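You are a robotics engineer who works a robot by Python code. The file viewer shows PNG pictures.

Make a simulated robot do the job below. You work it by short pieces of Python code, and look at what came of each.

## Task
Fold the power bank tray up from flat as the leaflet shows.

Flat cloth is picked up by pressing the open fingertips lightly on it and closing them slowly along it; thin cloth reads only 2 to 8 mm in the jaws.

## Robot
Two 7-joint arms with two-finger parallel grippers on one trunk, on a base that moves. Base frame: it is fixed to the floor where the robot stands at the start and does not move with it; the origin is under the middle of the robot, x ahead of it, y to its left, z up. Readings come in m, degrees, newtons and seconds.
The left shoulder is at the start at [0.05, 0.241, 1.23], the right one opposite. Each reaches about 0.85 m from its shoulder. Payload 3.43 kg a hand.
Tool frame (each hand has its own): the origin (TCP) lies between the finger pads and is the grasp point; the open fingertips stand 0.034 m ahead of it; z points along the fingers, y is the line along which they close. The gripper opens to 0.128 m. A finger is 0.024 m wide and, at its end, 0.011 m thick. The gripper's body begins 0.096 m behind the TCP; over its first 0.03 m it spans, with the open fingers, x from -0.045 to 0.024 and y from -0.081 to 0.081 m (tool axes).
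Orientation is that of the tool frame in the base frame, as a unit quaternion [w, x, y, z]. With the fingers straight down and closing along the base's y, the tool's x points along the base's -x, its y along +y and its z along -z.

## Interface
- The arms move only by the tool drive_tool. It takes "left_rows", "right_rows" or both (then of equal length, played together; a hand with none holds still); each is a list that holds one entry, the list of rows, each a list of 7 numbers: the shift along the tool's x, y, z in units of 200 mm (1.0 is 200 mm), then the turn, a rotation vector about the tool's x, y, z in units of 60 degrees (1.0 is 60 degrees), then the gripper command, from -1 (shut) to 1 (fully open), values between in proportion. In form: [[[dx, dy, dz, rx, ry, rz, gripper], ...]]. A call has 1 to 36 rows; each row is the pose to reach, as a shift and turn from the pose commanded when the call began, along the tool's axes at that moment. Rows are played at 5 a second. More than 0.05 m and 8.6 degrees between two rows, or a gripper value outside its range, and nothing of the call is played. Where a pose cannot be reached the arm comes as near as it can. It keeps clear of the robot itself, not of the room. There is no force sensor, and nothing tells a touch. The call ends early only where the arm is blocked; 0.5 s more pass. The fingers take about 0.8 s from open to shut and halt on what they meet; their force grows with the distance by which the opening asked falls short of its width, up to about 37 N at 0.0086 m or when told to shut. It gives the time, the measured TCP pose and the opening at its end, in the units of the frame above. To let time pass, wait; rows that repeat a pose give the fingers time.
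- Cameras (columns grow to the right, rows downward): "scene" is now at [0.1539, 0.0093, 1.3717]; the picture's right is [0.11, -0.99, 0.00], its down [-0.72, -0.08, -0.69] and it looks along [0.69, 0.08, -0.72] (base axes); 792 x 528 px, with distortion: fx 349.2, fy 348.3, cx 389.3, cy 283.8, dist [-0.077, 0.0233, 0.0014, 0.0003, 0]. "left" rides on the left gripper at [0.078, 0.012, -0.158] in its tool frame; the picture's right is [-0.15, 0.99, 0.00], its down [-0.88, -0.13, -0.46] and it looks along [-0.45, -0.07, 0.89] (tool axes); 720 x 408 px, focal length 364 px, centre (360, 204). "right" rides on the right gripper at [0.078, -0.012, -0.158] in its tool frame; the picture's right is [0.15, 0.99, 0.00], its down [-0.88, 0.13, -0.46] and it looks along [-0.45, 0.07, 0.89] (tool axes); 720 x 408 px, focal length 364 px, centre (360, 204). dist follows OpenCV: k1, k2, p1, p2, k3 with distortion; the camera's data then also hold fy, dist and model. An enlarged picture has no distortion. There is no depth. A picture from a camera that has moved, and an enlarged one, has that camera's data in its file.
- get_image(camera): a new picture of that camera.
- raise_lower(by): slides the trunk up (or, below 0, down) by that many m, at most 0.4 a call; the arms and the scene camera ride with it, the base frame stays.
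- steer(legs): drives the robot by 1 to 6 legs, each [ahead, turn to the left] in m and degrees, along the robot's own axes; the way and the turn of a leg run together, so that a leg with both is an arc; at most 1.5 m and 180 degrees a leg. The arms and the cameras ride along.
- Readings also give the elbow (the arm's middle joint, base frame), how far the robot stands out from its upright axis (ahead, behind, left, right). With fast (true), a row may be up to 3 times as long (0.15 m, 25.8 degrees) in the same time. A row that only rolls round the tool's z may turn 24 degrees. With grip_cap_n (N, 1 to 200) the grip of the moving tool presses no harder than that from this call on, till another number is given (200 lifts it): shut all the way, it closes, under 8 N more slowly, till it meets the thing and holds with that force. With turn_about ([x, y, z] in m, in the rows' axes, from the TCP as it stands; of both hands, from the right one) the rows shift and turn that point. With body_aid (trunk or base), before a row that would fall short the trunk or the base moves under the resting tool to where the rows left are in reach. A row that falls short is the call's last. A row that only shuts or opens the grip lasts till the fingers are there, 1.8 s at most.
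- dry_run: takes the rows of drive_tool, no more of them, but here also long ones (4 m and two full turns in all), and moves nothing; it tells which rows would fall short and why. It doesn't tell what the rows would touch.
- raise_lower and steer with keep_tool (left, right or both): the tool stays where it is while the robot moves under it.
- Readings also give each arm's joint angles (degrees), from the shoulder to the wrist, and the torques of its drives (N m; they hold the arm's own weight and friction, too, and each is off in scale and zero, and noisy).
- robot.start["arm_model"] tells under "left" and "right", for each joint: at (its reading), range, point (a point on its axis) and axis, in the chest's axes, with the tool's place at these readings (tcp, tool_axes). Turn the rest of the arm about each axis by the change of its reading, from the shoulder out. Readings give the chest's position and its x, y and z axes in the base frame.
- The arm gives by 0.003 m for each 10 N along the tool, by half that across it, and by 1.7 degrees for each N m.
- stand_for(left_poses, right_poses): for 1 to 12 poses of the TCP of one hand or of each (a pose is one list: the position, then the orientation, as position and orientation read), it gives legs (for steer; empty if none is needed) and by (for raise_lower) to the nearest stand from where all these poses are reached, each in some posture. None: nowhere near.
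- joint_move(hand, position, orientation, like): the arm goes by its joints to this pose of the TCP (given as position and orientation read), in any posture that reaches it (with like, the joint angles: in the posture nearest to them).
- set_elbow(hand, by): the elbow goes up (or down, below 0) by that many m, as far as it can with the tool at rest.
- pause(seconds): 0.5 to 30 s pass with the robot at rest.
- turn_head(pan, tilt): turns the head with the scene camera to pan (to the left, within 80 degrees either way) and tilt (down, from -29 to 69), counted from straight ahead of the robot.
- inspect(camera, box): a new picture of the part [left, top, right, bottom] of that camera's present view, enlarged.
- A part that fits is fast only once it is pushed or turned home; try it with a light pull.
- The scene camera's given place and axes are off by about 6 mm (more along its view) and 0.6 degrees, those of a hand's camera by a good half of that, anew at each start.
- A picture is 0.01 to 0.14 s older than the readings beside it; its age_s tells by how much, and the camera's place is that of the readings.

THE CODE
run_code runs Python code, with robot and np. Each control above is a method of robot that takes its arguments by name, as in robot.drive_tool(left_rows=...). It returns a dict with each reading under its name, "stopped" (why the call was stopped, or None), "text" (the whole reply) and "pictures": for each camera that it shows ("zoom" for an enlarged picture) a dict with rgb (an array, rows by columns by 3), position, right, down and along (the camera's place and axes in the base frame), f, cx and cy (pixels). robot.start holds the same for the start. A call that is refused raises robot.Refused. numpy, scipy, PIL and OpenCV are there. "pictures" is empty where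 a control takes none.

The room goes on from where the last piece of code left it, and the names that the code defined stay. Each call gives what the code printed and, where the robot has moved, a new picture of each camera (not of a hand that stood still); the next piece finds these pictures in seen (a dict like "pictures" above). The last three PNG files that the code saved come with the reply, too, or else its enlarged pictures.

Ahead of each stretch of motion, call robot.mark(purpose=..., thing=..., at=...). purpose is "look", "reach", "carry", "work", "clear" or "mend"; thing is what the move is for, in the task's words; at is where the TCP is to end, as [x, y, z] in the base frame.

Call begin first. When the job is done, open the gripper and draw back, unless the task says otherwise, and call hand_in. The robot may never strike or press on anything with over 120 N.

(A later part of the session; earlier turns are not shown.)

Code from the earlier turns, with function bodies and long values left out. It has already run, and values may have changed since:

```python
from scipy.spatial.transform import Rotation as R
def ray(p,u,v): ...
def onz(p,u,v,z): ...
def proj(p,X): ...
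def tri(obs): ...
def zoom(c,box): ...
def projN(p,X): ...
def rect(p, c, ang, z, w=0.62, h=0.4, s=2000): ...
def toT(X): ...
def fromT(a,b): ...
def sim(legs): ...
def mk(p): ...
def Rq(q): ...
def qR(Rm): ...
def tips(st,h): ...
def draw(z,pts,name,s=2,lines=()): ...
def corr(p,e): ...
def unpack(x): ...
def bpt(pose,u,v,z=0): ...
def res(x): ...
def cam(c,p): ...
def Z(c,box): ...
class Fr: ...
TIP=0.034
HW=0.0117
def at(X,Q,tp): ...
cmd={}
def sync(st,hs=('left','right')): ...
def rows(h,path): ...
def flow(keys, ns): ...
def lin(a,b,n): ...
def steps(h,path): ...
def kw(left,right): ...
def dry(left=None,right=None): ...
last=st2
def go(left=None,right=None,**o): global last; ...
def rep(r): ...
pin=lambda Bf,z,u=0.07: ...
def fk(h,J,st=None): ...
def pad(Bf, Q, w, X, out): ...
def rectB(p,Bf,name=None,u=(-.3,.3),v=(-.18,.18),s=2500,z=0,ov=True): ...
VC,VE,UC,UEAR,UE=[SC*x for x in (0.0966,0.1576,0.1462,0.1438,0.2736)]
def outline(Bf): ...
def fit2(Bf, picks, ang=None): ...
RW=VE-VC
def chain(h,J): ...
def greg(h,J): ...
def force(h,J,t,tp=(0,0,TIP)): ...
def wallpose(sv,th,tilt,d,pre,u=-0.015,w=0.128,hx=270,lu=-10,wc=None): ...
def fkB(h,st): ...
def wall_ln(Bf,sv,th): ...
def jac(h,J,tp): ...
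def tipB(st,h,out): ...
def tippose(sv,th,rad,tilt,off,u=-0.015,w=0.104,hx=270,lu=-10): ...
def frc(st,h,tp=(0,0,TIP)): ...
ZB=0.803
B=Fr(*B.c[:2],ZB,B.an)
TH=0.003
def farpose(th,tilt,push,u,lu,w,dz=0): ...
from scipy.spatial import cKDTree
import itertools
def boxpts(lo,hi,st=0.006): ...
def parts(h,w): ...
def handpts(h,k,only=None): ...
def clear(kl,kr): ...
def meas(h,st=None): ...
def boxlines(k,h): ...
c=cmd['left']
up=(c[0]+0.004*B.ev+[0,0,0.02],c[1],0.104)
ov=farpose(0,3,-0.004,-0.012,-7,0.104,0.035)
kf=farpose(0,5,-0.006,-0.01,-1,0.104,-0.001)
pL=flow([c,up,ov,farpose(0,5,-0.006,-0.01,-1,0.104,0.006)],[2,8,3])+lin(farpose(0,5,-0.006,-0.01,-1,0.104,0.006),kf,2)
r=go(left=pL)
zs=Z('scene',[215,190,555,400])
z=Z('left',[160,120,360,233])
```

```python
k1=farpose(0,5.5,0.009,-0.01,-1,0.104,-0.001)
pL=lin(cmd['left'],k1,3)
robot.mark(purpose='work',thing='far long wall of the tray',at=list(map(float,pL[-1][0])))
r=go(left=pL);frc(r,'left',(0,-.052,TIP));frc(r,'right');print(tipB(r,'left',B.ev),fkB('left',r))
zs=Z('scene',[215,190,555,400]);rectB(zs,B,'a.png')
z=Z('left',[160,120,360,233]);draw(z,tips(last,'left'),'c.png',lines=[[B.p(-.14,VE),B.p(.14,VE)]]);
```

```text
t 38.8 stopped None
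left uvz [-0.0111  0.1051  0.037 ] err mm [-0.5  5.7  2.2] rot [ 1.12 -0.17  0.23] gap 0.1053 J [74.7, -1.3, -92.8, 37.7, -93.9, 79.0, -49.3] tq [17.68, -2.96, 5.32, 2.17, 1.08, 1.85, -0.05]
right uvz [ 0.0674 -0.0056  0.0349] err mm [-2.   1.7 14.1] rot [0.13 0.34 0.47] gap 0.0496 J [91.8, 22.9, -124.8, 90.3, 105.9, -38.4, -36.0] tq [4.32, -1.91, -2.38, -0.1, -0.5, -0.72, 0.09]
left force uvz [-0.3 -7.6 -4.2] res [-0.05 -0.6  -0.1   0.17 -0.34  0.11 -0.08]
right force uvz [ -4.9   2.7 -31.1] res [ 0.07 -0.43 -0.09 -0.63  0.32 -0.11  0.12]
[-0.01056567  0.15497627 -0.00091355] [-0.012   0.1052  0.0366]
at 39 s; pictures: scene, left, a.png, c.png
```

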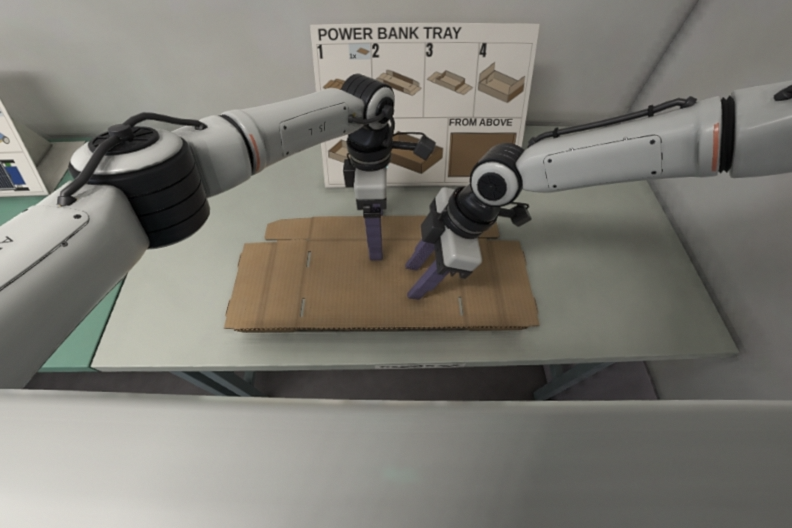

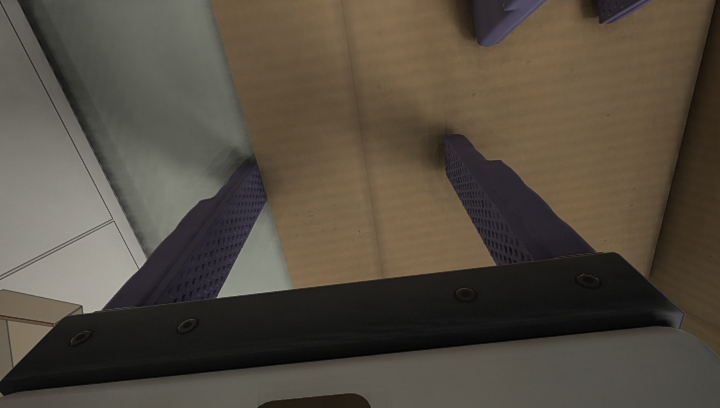

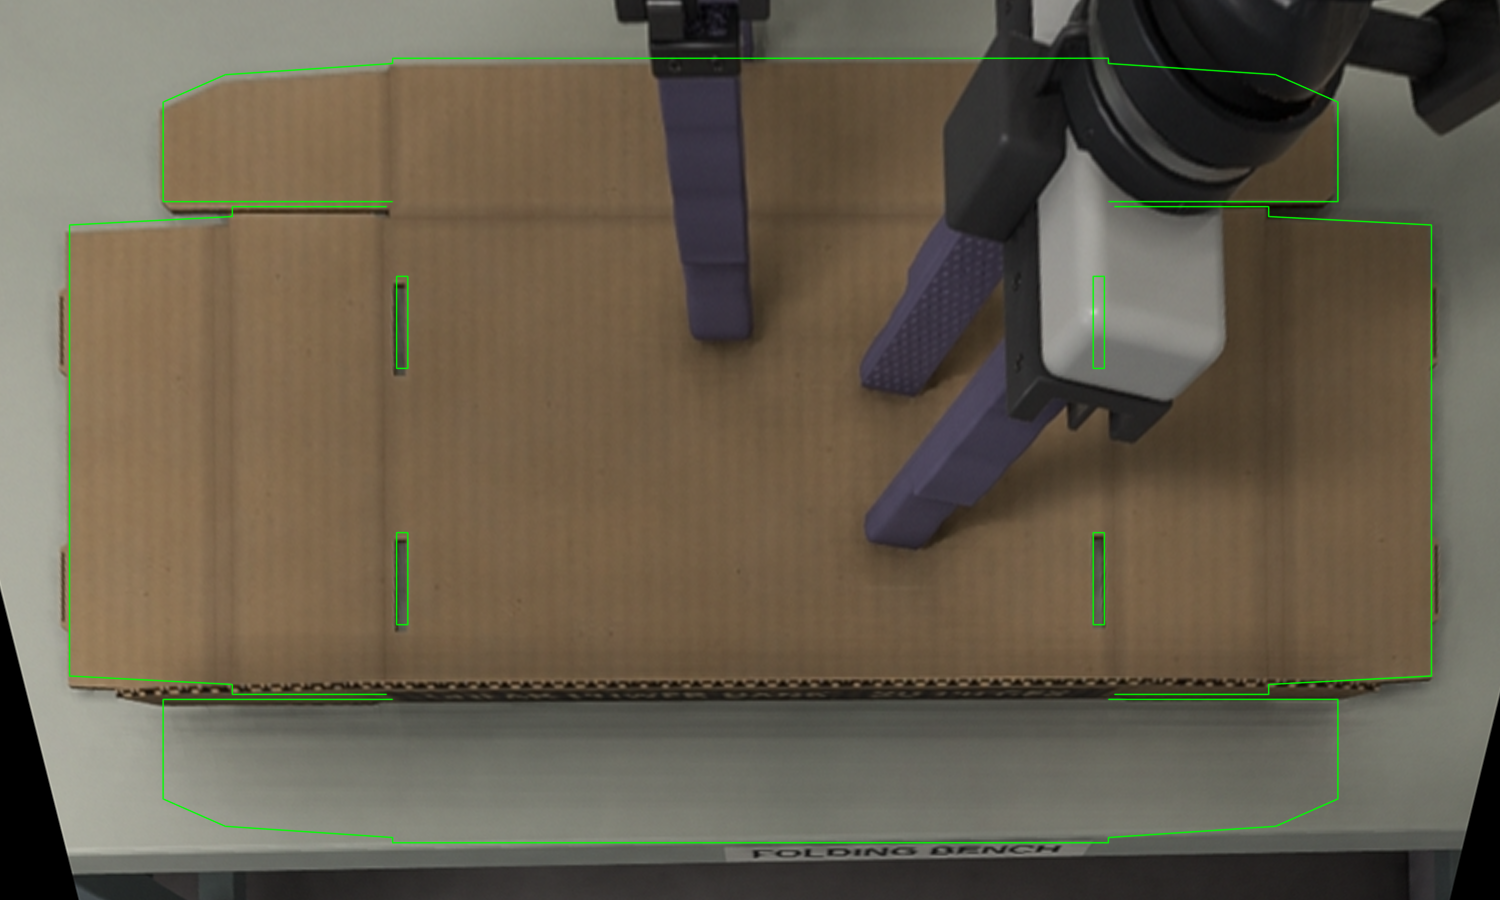

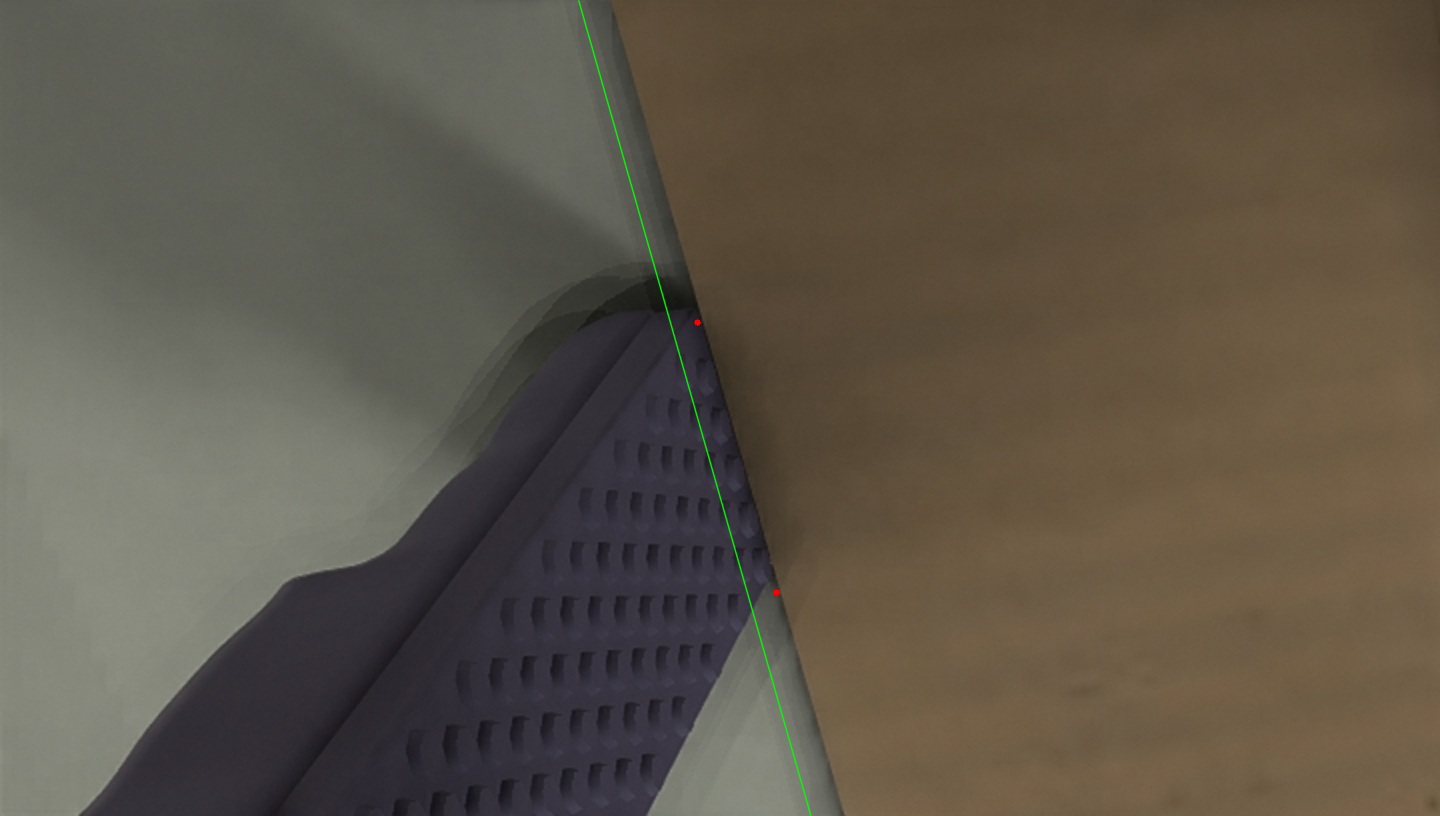

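```python
pL=[farpose(th,ti,pu,-0.01,-1,0.104,dz) for th,ti,pu,dz in ((0,5.5,.0115,-.0005),(0,5.5,.0135,.0005),(3,5.5,.0145,0.0005),(8,6,.015,0),(14,7,.015,0),(21,8,.0145,0),(28,10,.014,0),(35,12,.013,0))]
kR=(cmd['right'][0]+[0,0,-0.003],cmd['right'][1],0.05);pR=lin(cmd['right'],kR,2)
print(min(clear(k,meas('right')) for k in pL));dry(pL,pR)
robot.mark(purpose='work',thing='far long wall of the tray',at=list(map(float,pL[-1][0])))
r=go(pL,pR);frc(r,'left',(0,-.052,TIP));frc(r,'right');print(tipB(r,'left',B.ev),fkB('left',r))
zs=Z('scene',[215,190,555,400]);rectB(zs,B,'a.png')
z=Z('left',[160,120,360,233]);draw(z,tips(last,'left'),'c.png',lines=[[B.p(-.14,VE),B.p(.14,VE)]]);
```

```text
(0.0094, 'cam', 'body')
left 8 (np.float64(0.0084), np.float64(2.0))
right 2 (np.float64(0.0015), np.float64(0.0))
every row is in reach
t 41.5 stopped None
left uvz [-0.0111  0.0902  0.0756] err mm [-0.4  1.1 -0.3] rot [ 0.32 -0.08 -0.18] gap 0.1043 J [77.7, -4.0, -90.4, 31.8, -88.9, 88.8, -53.6] tq [23.34, -0.76, 5.18, 0.67, 0.13, 0.17, -0.04]
right uvz [ 0.0673 -0.0052  0.0349] err mm [-2.2  2.2 17.1] rot [0.24 0.39 0.52] gap 0.0497 J [91.7, 22.9, -124.7, 90.4, 105.8, -38.5, -36.1] tq [2.21, -1.88, -3.61, -0.61, -0.78, -0.67, 0.07]
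left force uvz [-0.6  0.1 -1. ] res [ 0.21 -0.07 -0.58  0.12  0.07 -0.02 -0.06]
right force uvz [ -6.2   4.2 -37.3] res [-0.15 -0.15  0.08 -0.65  0.35 -0.1   0.1 ]
[-0.01022688  0.13439291  0.03175045] [-0.0118  0.0902  0.0764]
at 42 s; pictures: scene, left, a.png, c.png
```

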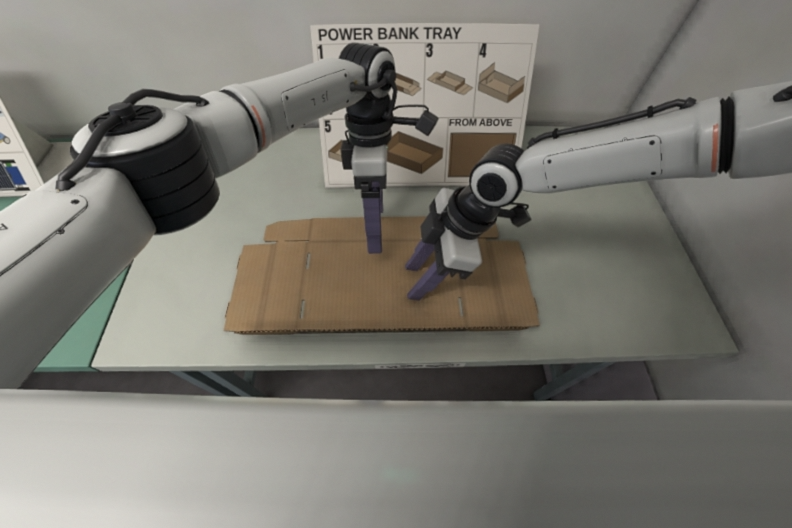

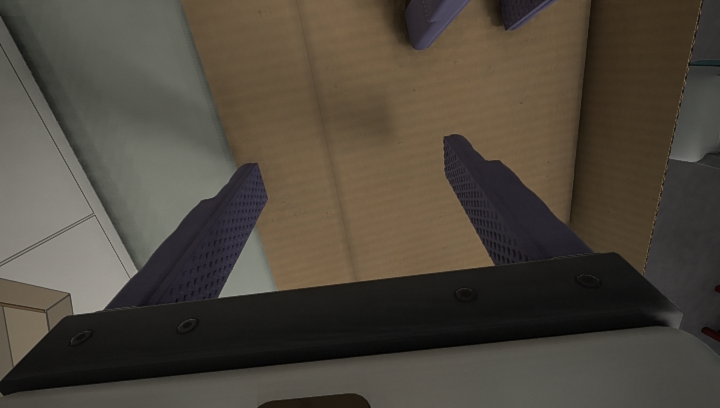

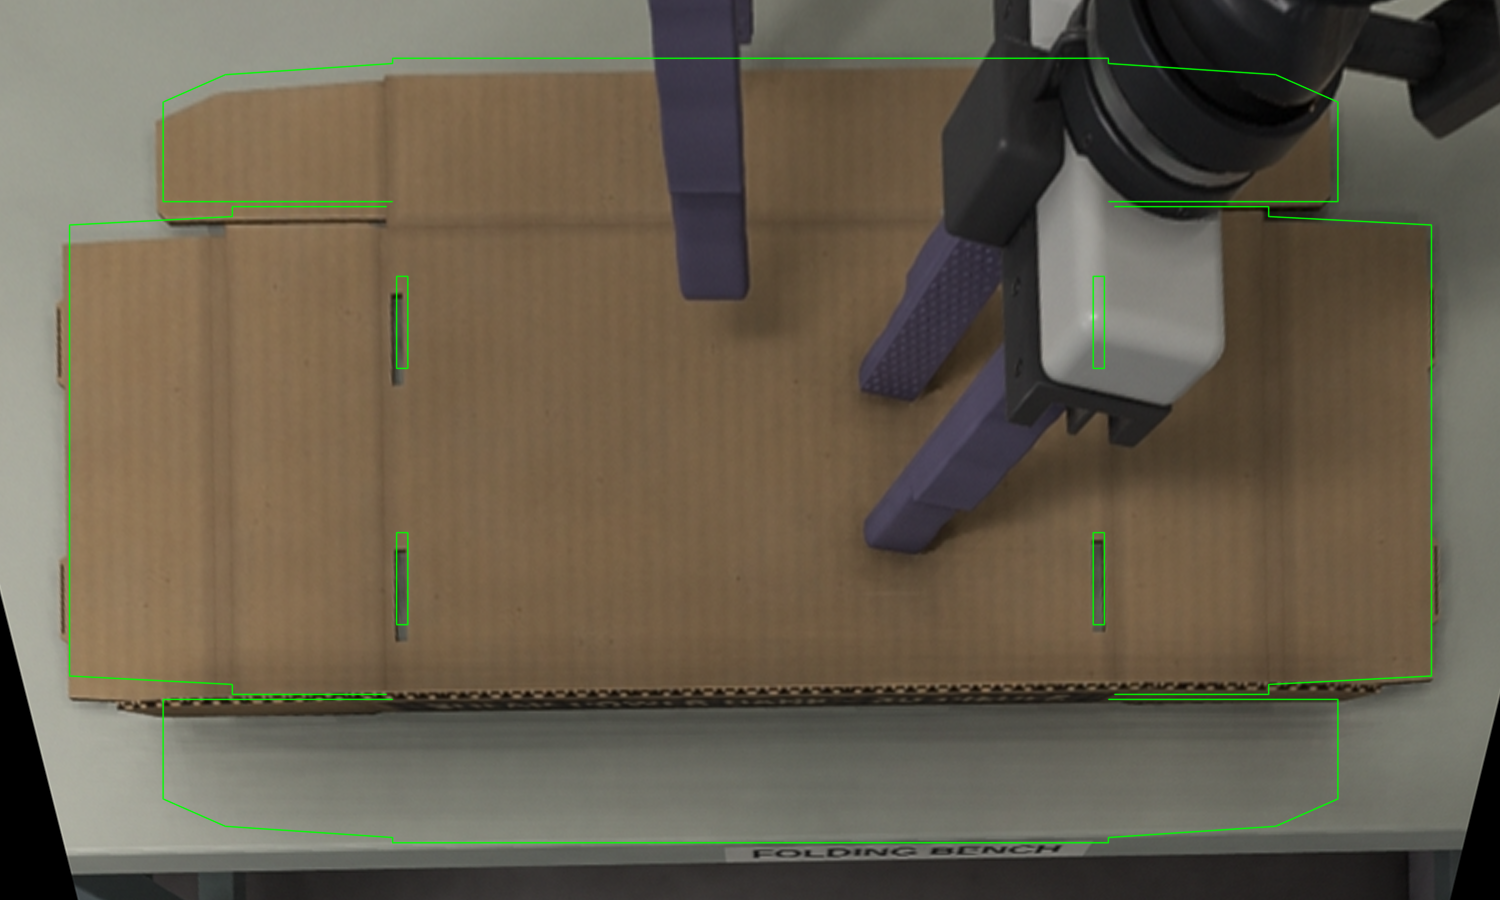

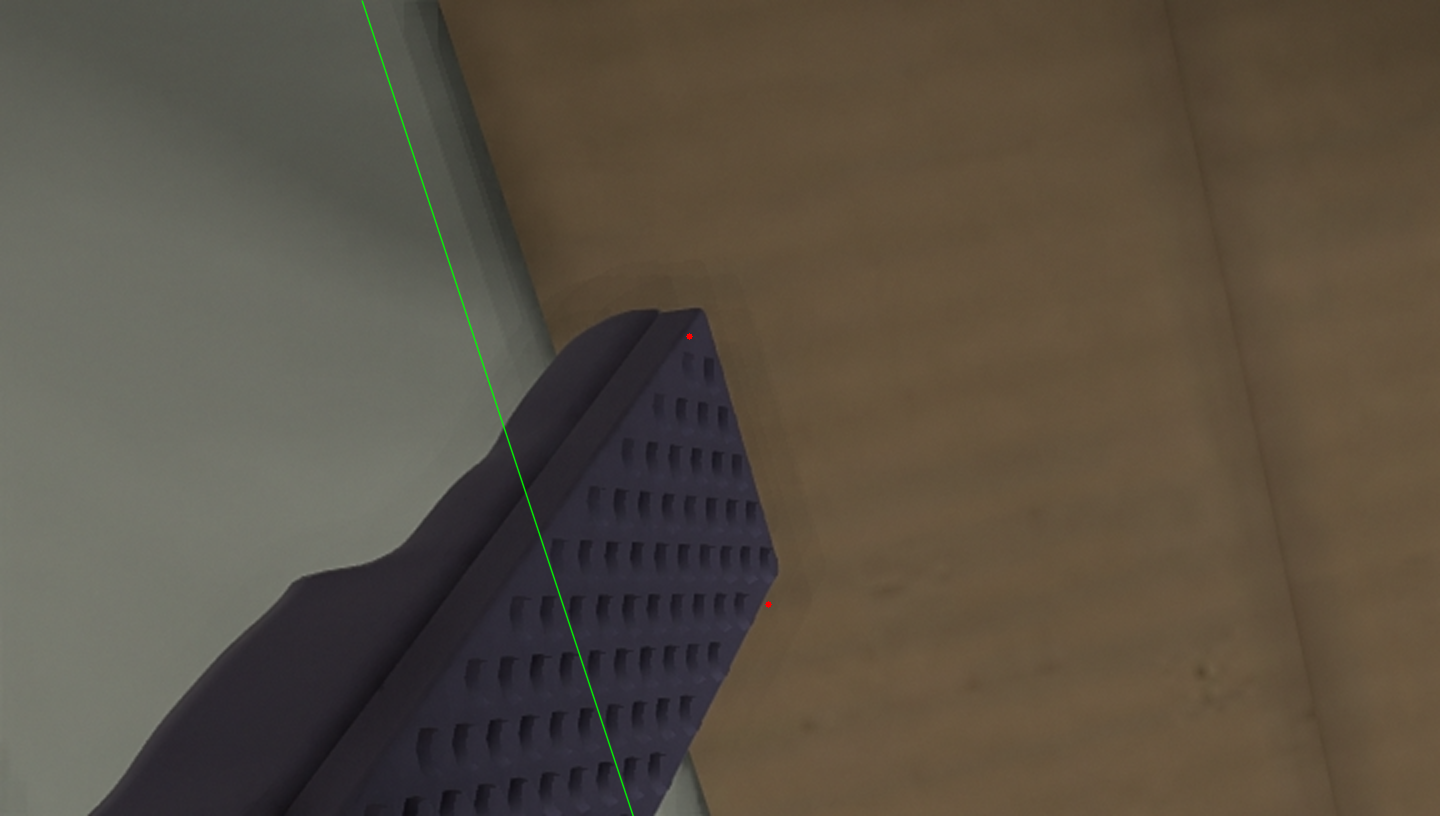

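```python
B=fit2(B,[(-.2736,-.0906,70,697),(-.2736,.0906,63,245),(.2736,-.0906,1431,680),(.14,-.0515,1099,585),(-.14,-.0515,402,595),(-.14,.0515,397,339),(-.1438,.1576,386,76)])
ee=[onz(zs,*proj(zs,B.p(0,0)),ZB)]
te=[np.r_[fromT(0.0047,b),0.8] for b in (0.4,0.62,0.85)];print('table edge',[B.inv(x).round(4) for x in te])
for s in (-1,1):
    P,Q,w=meas('right');print('R tip',B.inv(P+Q.apply([HW,s*(w/2+.004),TIP])).round(4))
rectB(zs,B,'a.png',v=(-.2,.16));
```

```text
shift [-0.8 -5. ] turn 0.74 res [[-0.0, 0.1], [0.5, -0.3], [0.3, 0.3], [-0.4, -0.5], [-0.3, -0.1], [0.4, 0.1], [-0.4, 0.4]]
table edge [array([ 0.2207, -0.1485, -0.003 ]), array([ 0.0007, -0.1502, -0.003 ]), array([-0.2293, -0.152 , -0.003 ])]
R tip [ 0.0667  0.028  -0.0009]
R tip [ 0.0677 -0.0297 -0.0012]
at 42 s; pictures: a.png
```

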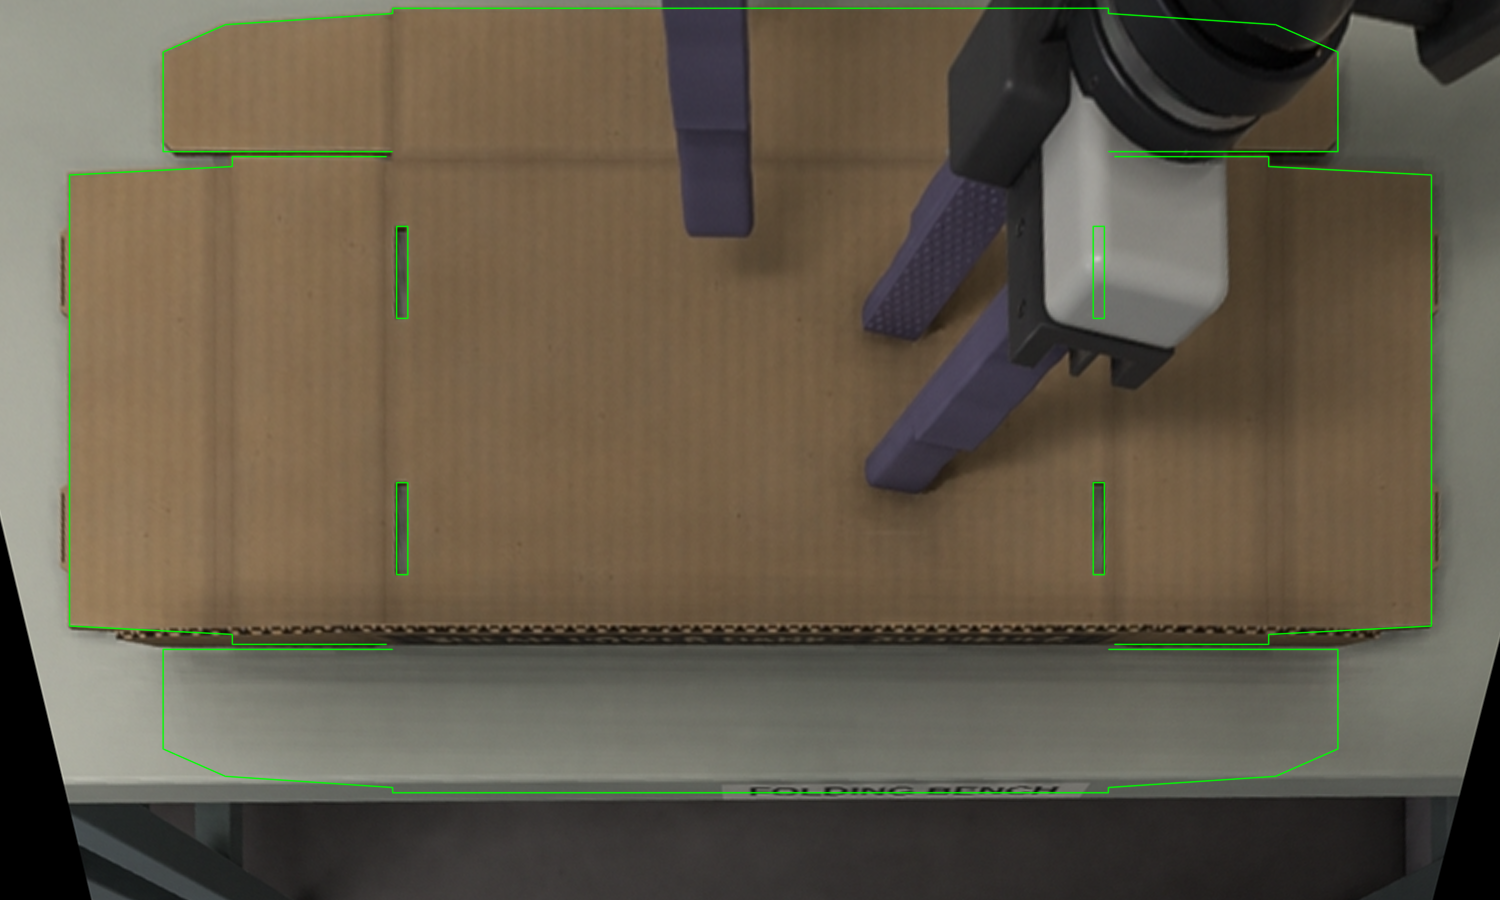

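```python
DV=0.140
B2=Fr(*B.p(0,-DV)[:2],ZB,B.an);Bold=B
c=cmd['right'];kR1=(c[0]+[0,0,0.0085],c[1],0.05);kR2=(kR1[0]-(DV+0.003)*B.ev,c[1],0.05)
pR=flow([c,kR1,kR2],[2,10])
def padat(Bf,u,v,z,tilt,lu=-3,w=0.104,sv=1): return pad(Bf,Bf.q(270,lu=lu,lv=sv*tilt),w,Bf.p(u,v,z),sv*Bf.ev)
kL=padat(B2,0.0,VE+0.012,0.0085,30)
mid=padat(B2,-0.006,VE+0.075,0.032,19)
pL=flow([cmd['left'],mid,kL],[6,6])
print(min(clear(a,(b[0]+[0,0,.008],b[1],b[2])) for a,b in zip(pL,pR)));dry(pL,pR)
print([B2.inv(k[0]+k[1].apply([0,-.052,TIP])).round(3).tolist() for k in pL])
robot.mark(purpose='mend',thing='tray blank, drawn to the bench edge to get under the far wall',at=list(map(float,pR[-1][0])))
B=B2
r=go(pL,pR);frc(r,'left',(0,-.052,TIP));frc(r,'right');print(tipB(r,'left',B.ev),fkB('left',r))
zs=Z('scene',[200,230,570,420]);rectB(zs,B,'a.png')
```

```text
(0.053, 'cam', 'body')
left 12 (np.float64(0.0112), np.float64(2.2))
right 12 (np.float64(0.0184), np.float64(0.0))
every row is in reach
[[-0.007, 0.274, 0.032], [-0.007, 0.267, 0.032], [-0.007, 0.259, 0.032], [-0.007, 0.25, 0.032], [-0.006, 0.241, 0.032], [-0.006, 0.232, 0.032], [-0.005, 0.221, 0.029], [-0.004, 0.209, 0.025], [-0.003, 0.197, 0.02], [-0.002, 0.185, 0.015], [-0.001, 0.175, 0.011], [-0.0, 0.169, 0.008]]
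t 45.0 stopped None
left uvz [-0.0038  0.1421  0.0634] err mm [-1.4  1.2 -0.5] rot [0.09 0.1  0.11] gap 0.1043 J [72.1, 0.6, -87.9, 42.0, -80.7, 97.9, -46.7] tq [22.47, -0.8, 6.79, 1.46, 0.26, 0.38, 0.01]
right uvz [ 0.0692 -0.0032  0.0365] err mm [-1.1  3.1 10.2] rot [ 0.56  0.41 -0.02] gap 0.0495 J [87.2, 32.3, -123.8, 121.3, 65.5, -41.6, 4.4] tq [5.44, -0.96, -1.44, 1.85, 0.81, -1.1, -0.12]
left force uvz [-0.8  0.3 -0.3] res [-0.03  0.14  0.04  0.17 -0.01 -0.01 -0.  ]
right force uvz [ -1.7  -2.2 -21.6] res [ 0.48 -0.46 -0.19 -0.39  0.31  0.04 -0.09]
[-0.00155408  0.17031241  0.00797533] [-0.003   0.1414  0.0645]
at 45 s; pictures: scene, right, left, a.png
```

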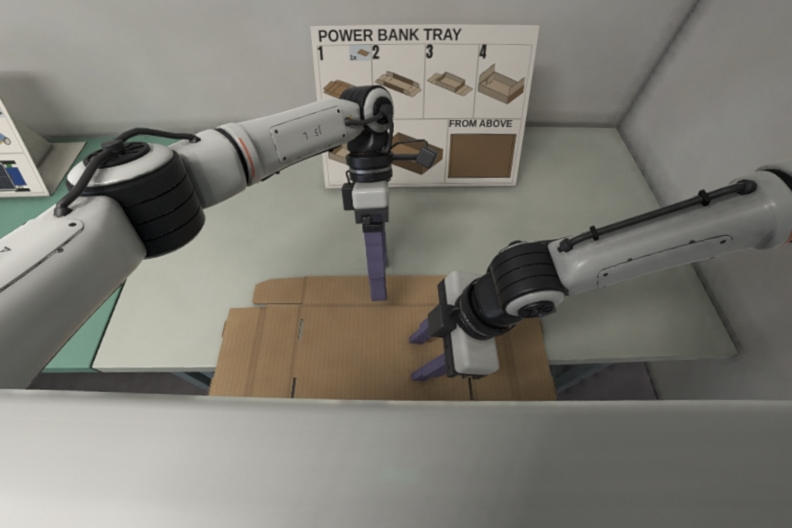

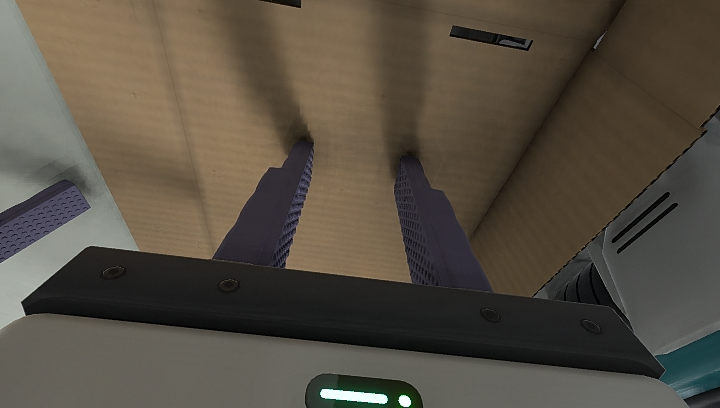

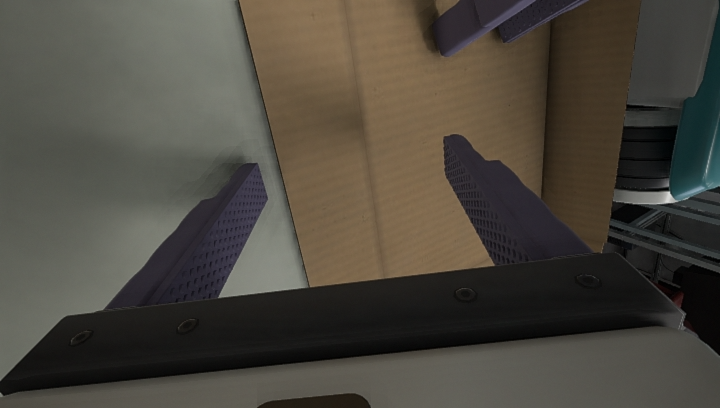

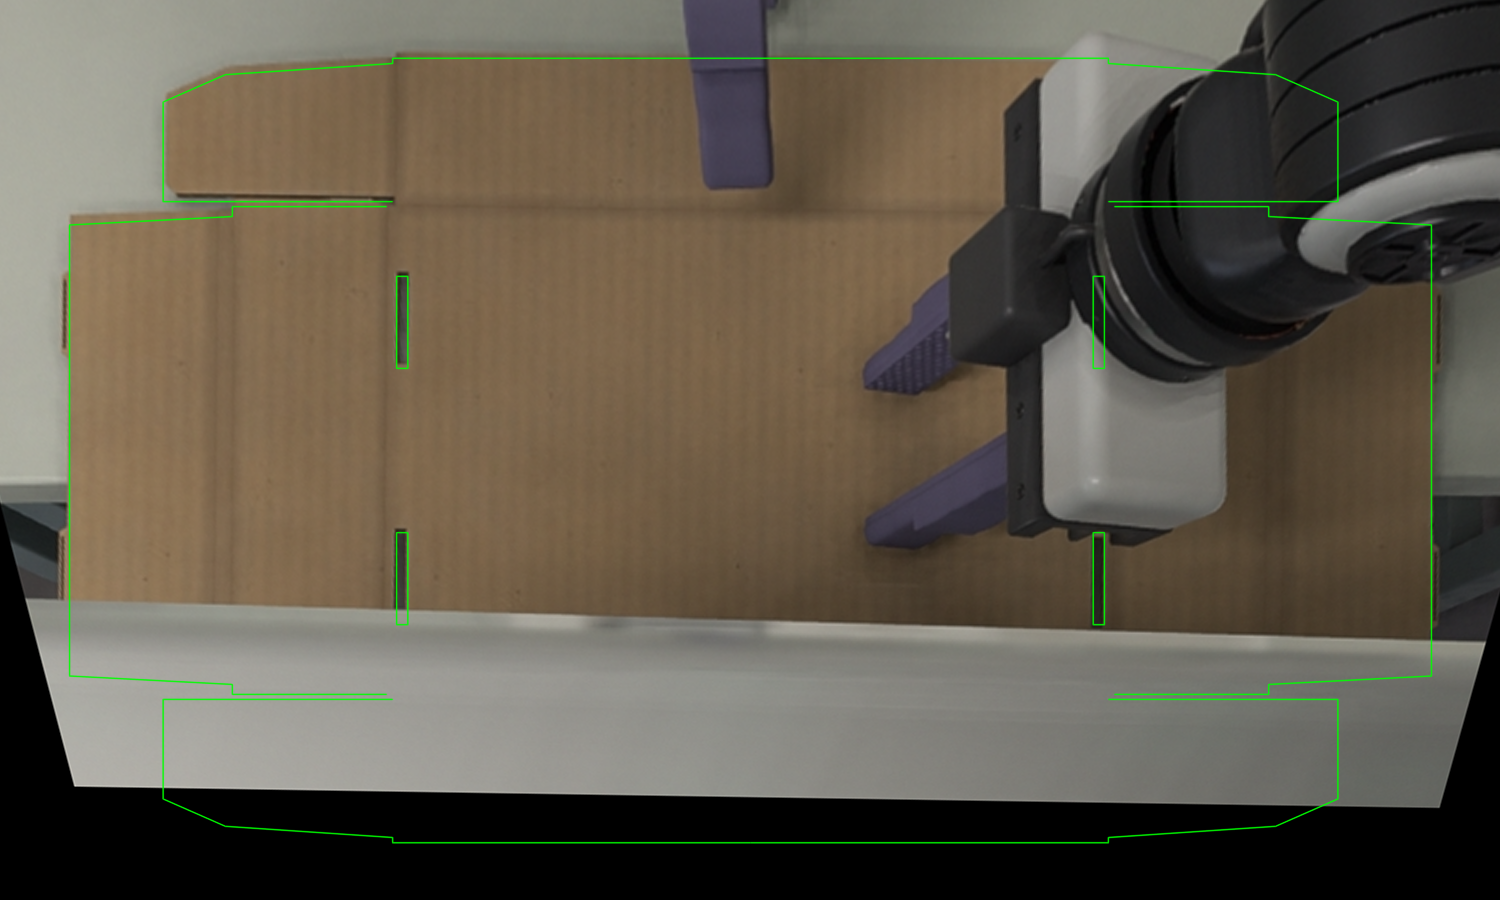

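```python
piv=B.p(0,-0.013,-0.003);Rflat=cmd['right'];offR=np.array([0,0,-0.009])-0.002*B.ev
def rock(phi,extra=0,dv=0):
    Rr=R.from_rotvec(np.radians(phi)*B.eu);P=Rflat[0]-offR
    return (piv+Rr.apply(P-piv)+offR+[0,0,-extra]+dv*B.ev,Rr*Rflat[1],0.05)
pR=[rock(p,dv=d) for p,d in ((1.5,.001),(4,.002),(6.5,.002),(8,.002))]
pL=[padat(B,0,v,z,30) for v,z in ((VE+.012,.0075),(VE+.011,.0065),(VE+.009,.006),(VE+.005,.0055),(VE-.002,.0055),(VE-.008,.0055),(VE-.011,.0055))]
dry(pL,pR)
robot.mark(purpose='work',thing='far long wall of the tray',at=list(map(float,pL[-1][0])))
r=go(pL,pR);frc(r,'left',(0,-.052,TIP));frc(r,'right');print(tipB(r,'left',B.ev),fkB('left',r))
z=Z('left',[160,120,360,233]);draw(z,tips(last,'left'),'c.png');
```

```text
left 7 (np.float64(0.007), np.float64(0.0))
right 4 (np.float64(0.0017), np.float64(2.5))
every row is in reach
t 46.9 stopped None
left uvz [-0.0031  0.1199  0.0601] err mm [-0.7  2.1 -0.8] rot [ 0.06 -0.09 -0.01] gap 0.1043 J [70.8, 4.9, -88.0, 52.4, -80.7, 96.1, -40.7] tq [21.53, -0.66, 7.6, 2.08, 0.24, 0.18, 0.03]
right uvz [ 0.0688 -0.0099  0.0367] err mm [-1.4 -0.2  9.6] rot [0.23 0.37 0.03] gap 0.0495 J [83.3, 34.0, -122.7, 127.1, 47.1, -47.3, 15.4] tq [6.04, -1.01, -0.46, -0.07, 0.62, -0.82, -0.1]
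left force uvz [-0.4  0.4 -1.1] res [-0.08  0.31  0.12  0.54 -0.07 -0.04  0.04]
right force uvz [ -4.7   2.5 -24.6] res [ 0.74 -1.03 -0.02 -0.4   0.39 -0.08 -0.06]
[-0.00064126  0.14813363  0.00466924] [-0.0028  0.1182  0.0606]
at 47 s; pictures: scene, right, left, c.png
```

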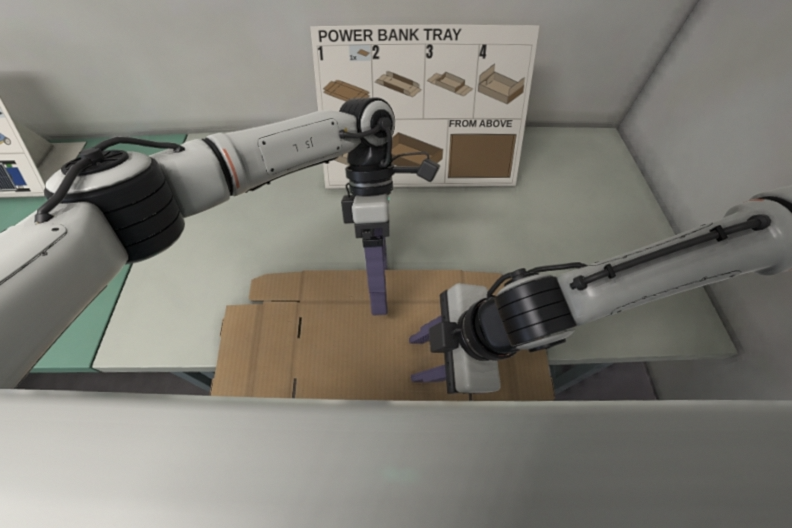

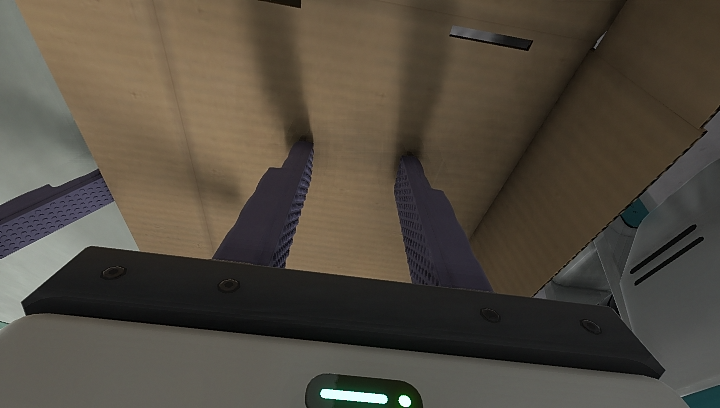

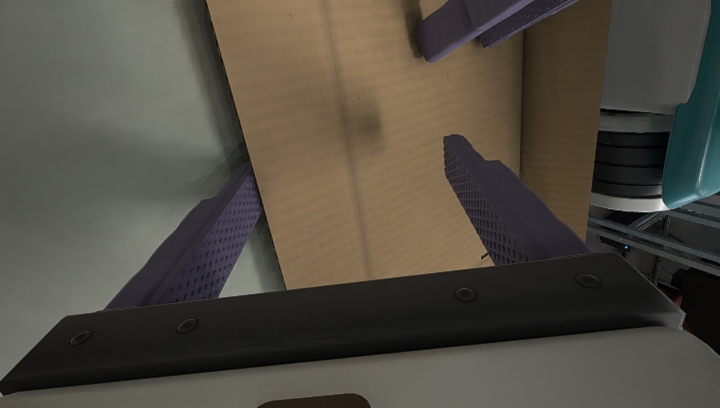

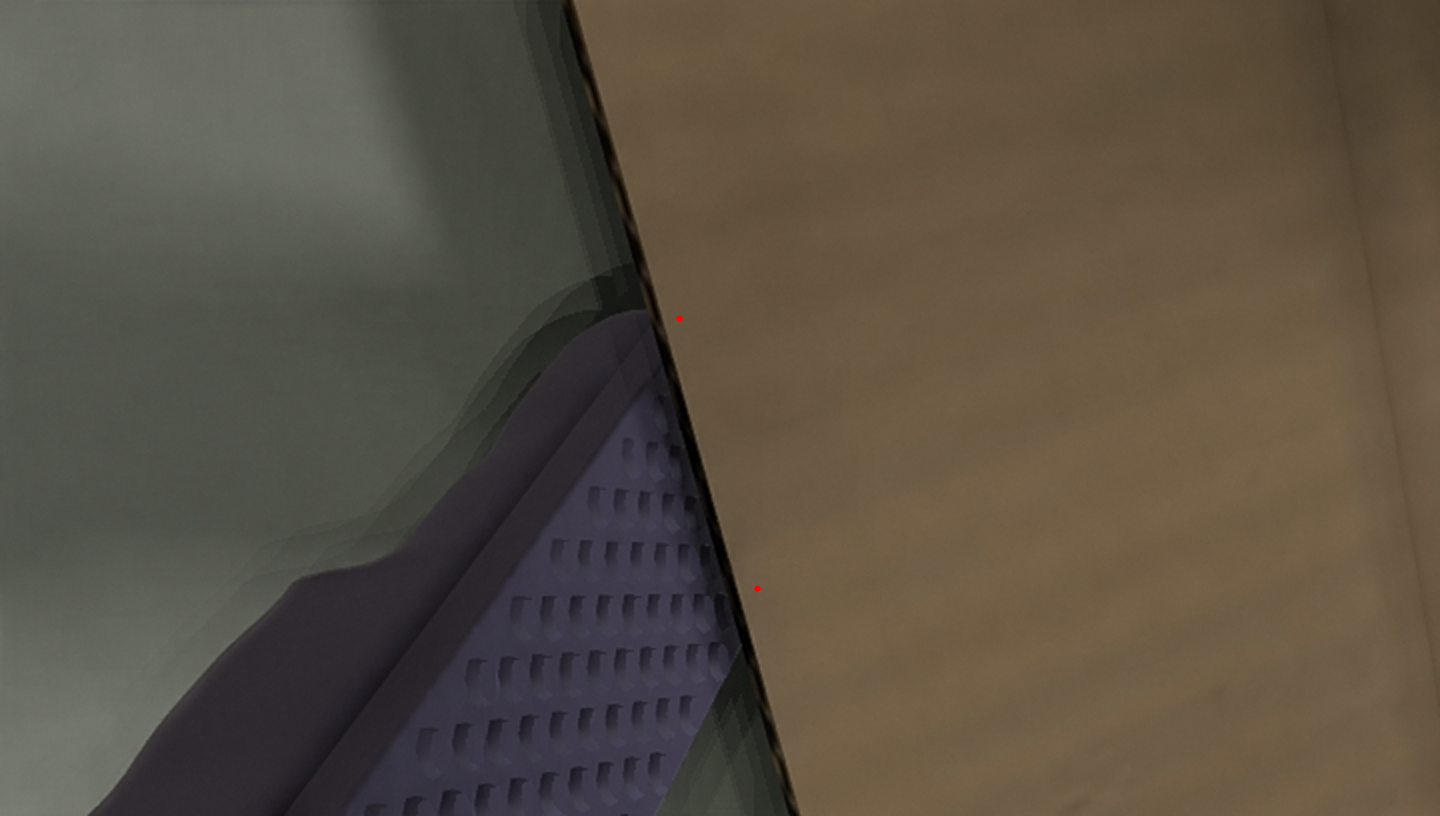

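```python
def ramp(th,d=0.015,tilt=30,off=(.004,.003),u=0.0,lu=-3):
    t=np.radians(th);a=np.radians(tilt)
    v=VC+RW*np.cos(t)+.0015*np.sin(t)-d*np.sin(a)-off[0];z=-.0015+RW*np.sin(t)-.0015*np.cos(t)-d*np.cos(a)+off[1]
    return padat(B,u,v,z,tilt,lu=lu)
pR=[rock(p,extra=e,dv=.003) for p,e in ((7,.002),(5,.004),(2.7,.006),(.8,.006),(0,.006))]
pL=[padat(B,0,v,z,30) for v,z in ((.1440,.0065),(.1425,.008),(.1415,.0095),(.1408,.011))]+[ramp(t) for t in (26,33,41,49)]
dry(pL,pR)
robot.mark(purpose='work',thing='far long wall of the tray',at=list(map(float,pL[-1][0])))
r=go(pL,pR);frc(r,'left',(0,-.052,TIP));frc(r,'right');print(tipB(r,'left',B.ev),fkB('left',r))
z=Z('left',[160,120,360,233]);draw(z,tips(last,'left'),'c.png')
zs=Z('scene',[200,230,570,420]);rectB(zs,B,'a.png');
```

```text
left 8 (np.float64(0.0085), np.float64(0.0))
right 5 (np.float64(0.0027), np.float64(2.3))
every row is in reach
t 48.9 stopped None
left uvz [-0.0041  0.0999  0.0844] err mm [-1.8  2.3 -4.3] rot [0.31 0.21 0.35] gap 0.1052 J [72.5, 9.5, -86.8, 64.1, -79.3, 96.9, -32.9] tq [22.07, -2.9, 10.78, 3.73, 1.43, 0.54, -0.08]
right uvz [ 0.0688 -0.0039  0.0351] err mm [-1.4 -0.6 14.8] rot [1.02 0.85 0.25] gap 0.0494 J [88.8, 32.5, -125.1, 122.3, 64.6, -40.3, 5.4] tq [5.49, -0.08, -2.41, -4.28, -0.36, -1.93, 0.09]
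left force uvz [ 1.7 -2.5  5.2] res [-0.46 -0.25  0.63  0.61 -0.36  0.14  0.04]
right force uvz [ -5.2   7.1 -36. ] res [ 0.44 -0.4   0.01 -0.79  0.65  0.07  0.12]
[-0.00211613  0.12881221  0.02886166] [-0.0032  0.0999  0.0863]
at 49 s; pictures: scene, right, left, c.png, a.png
```

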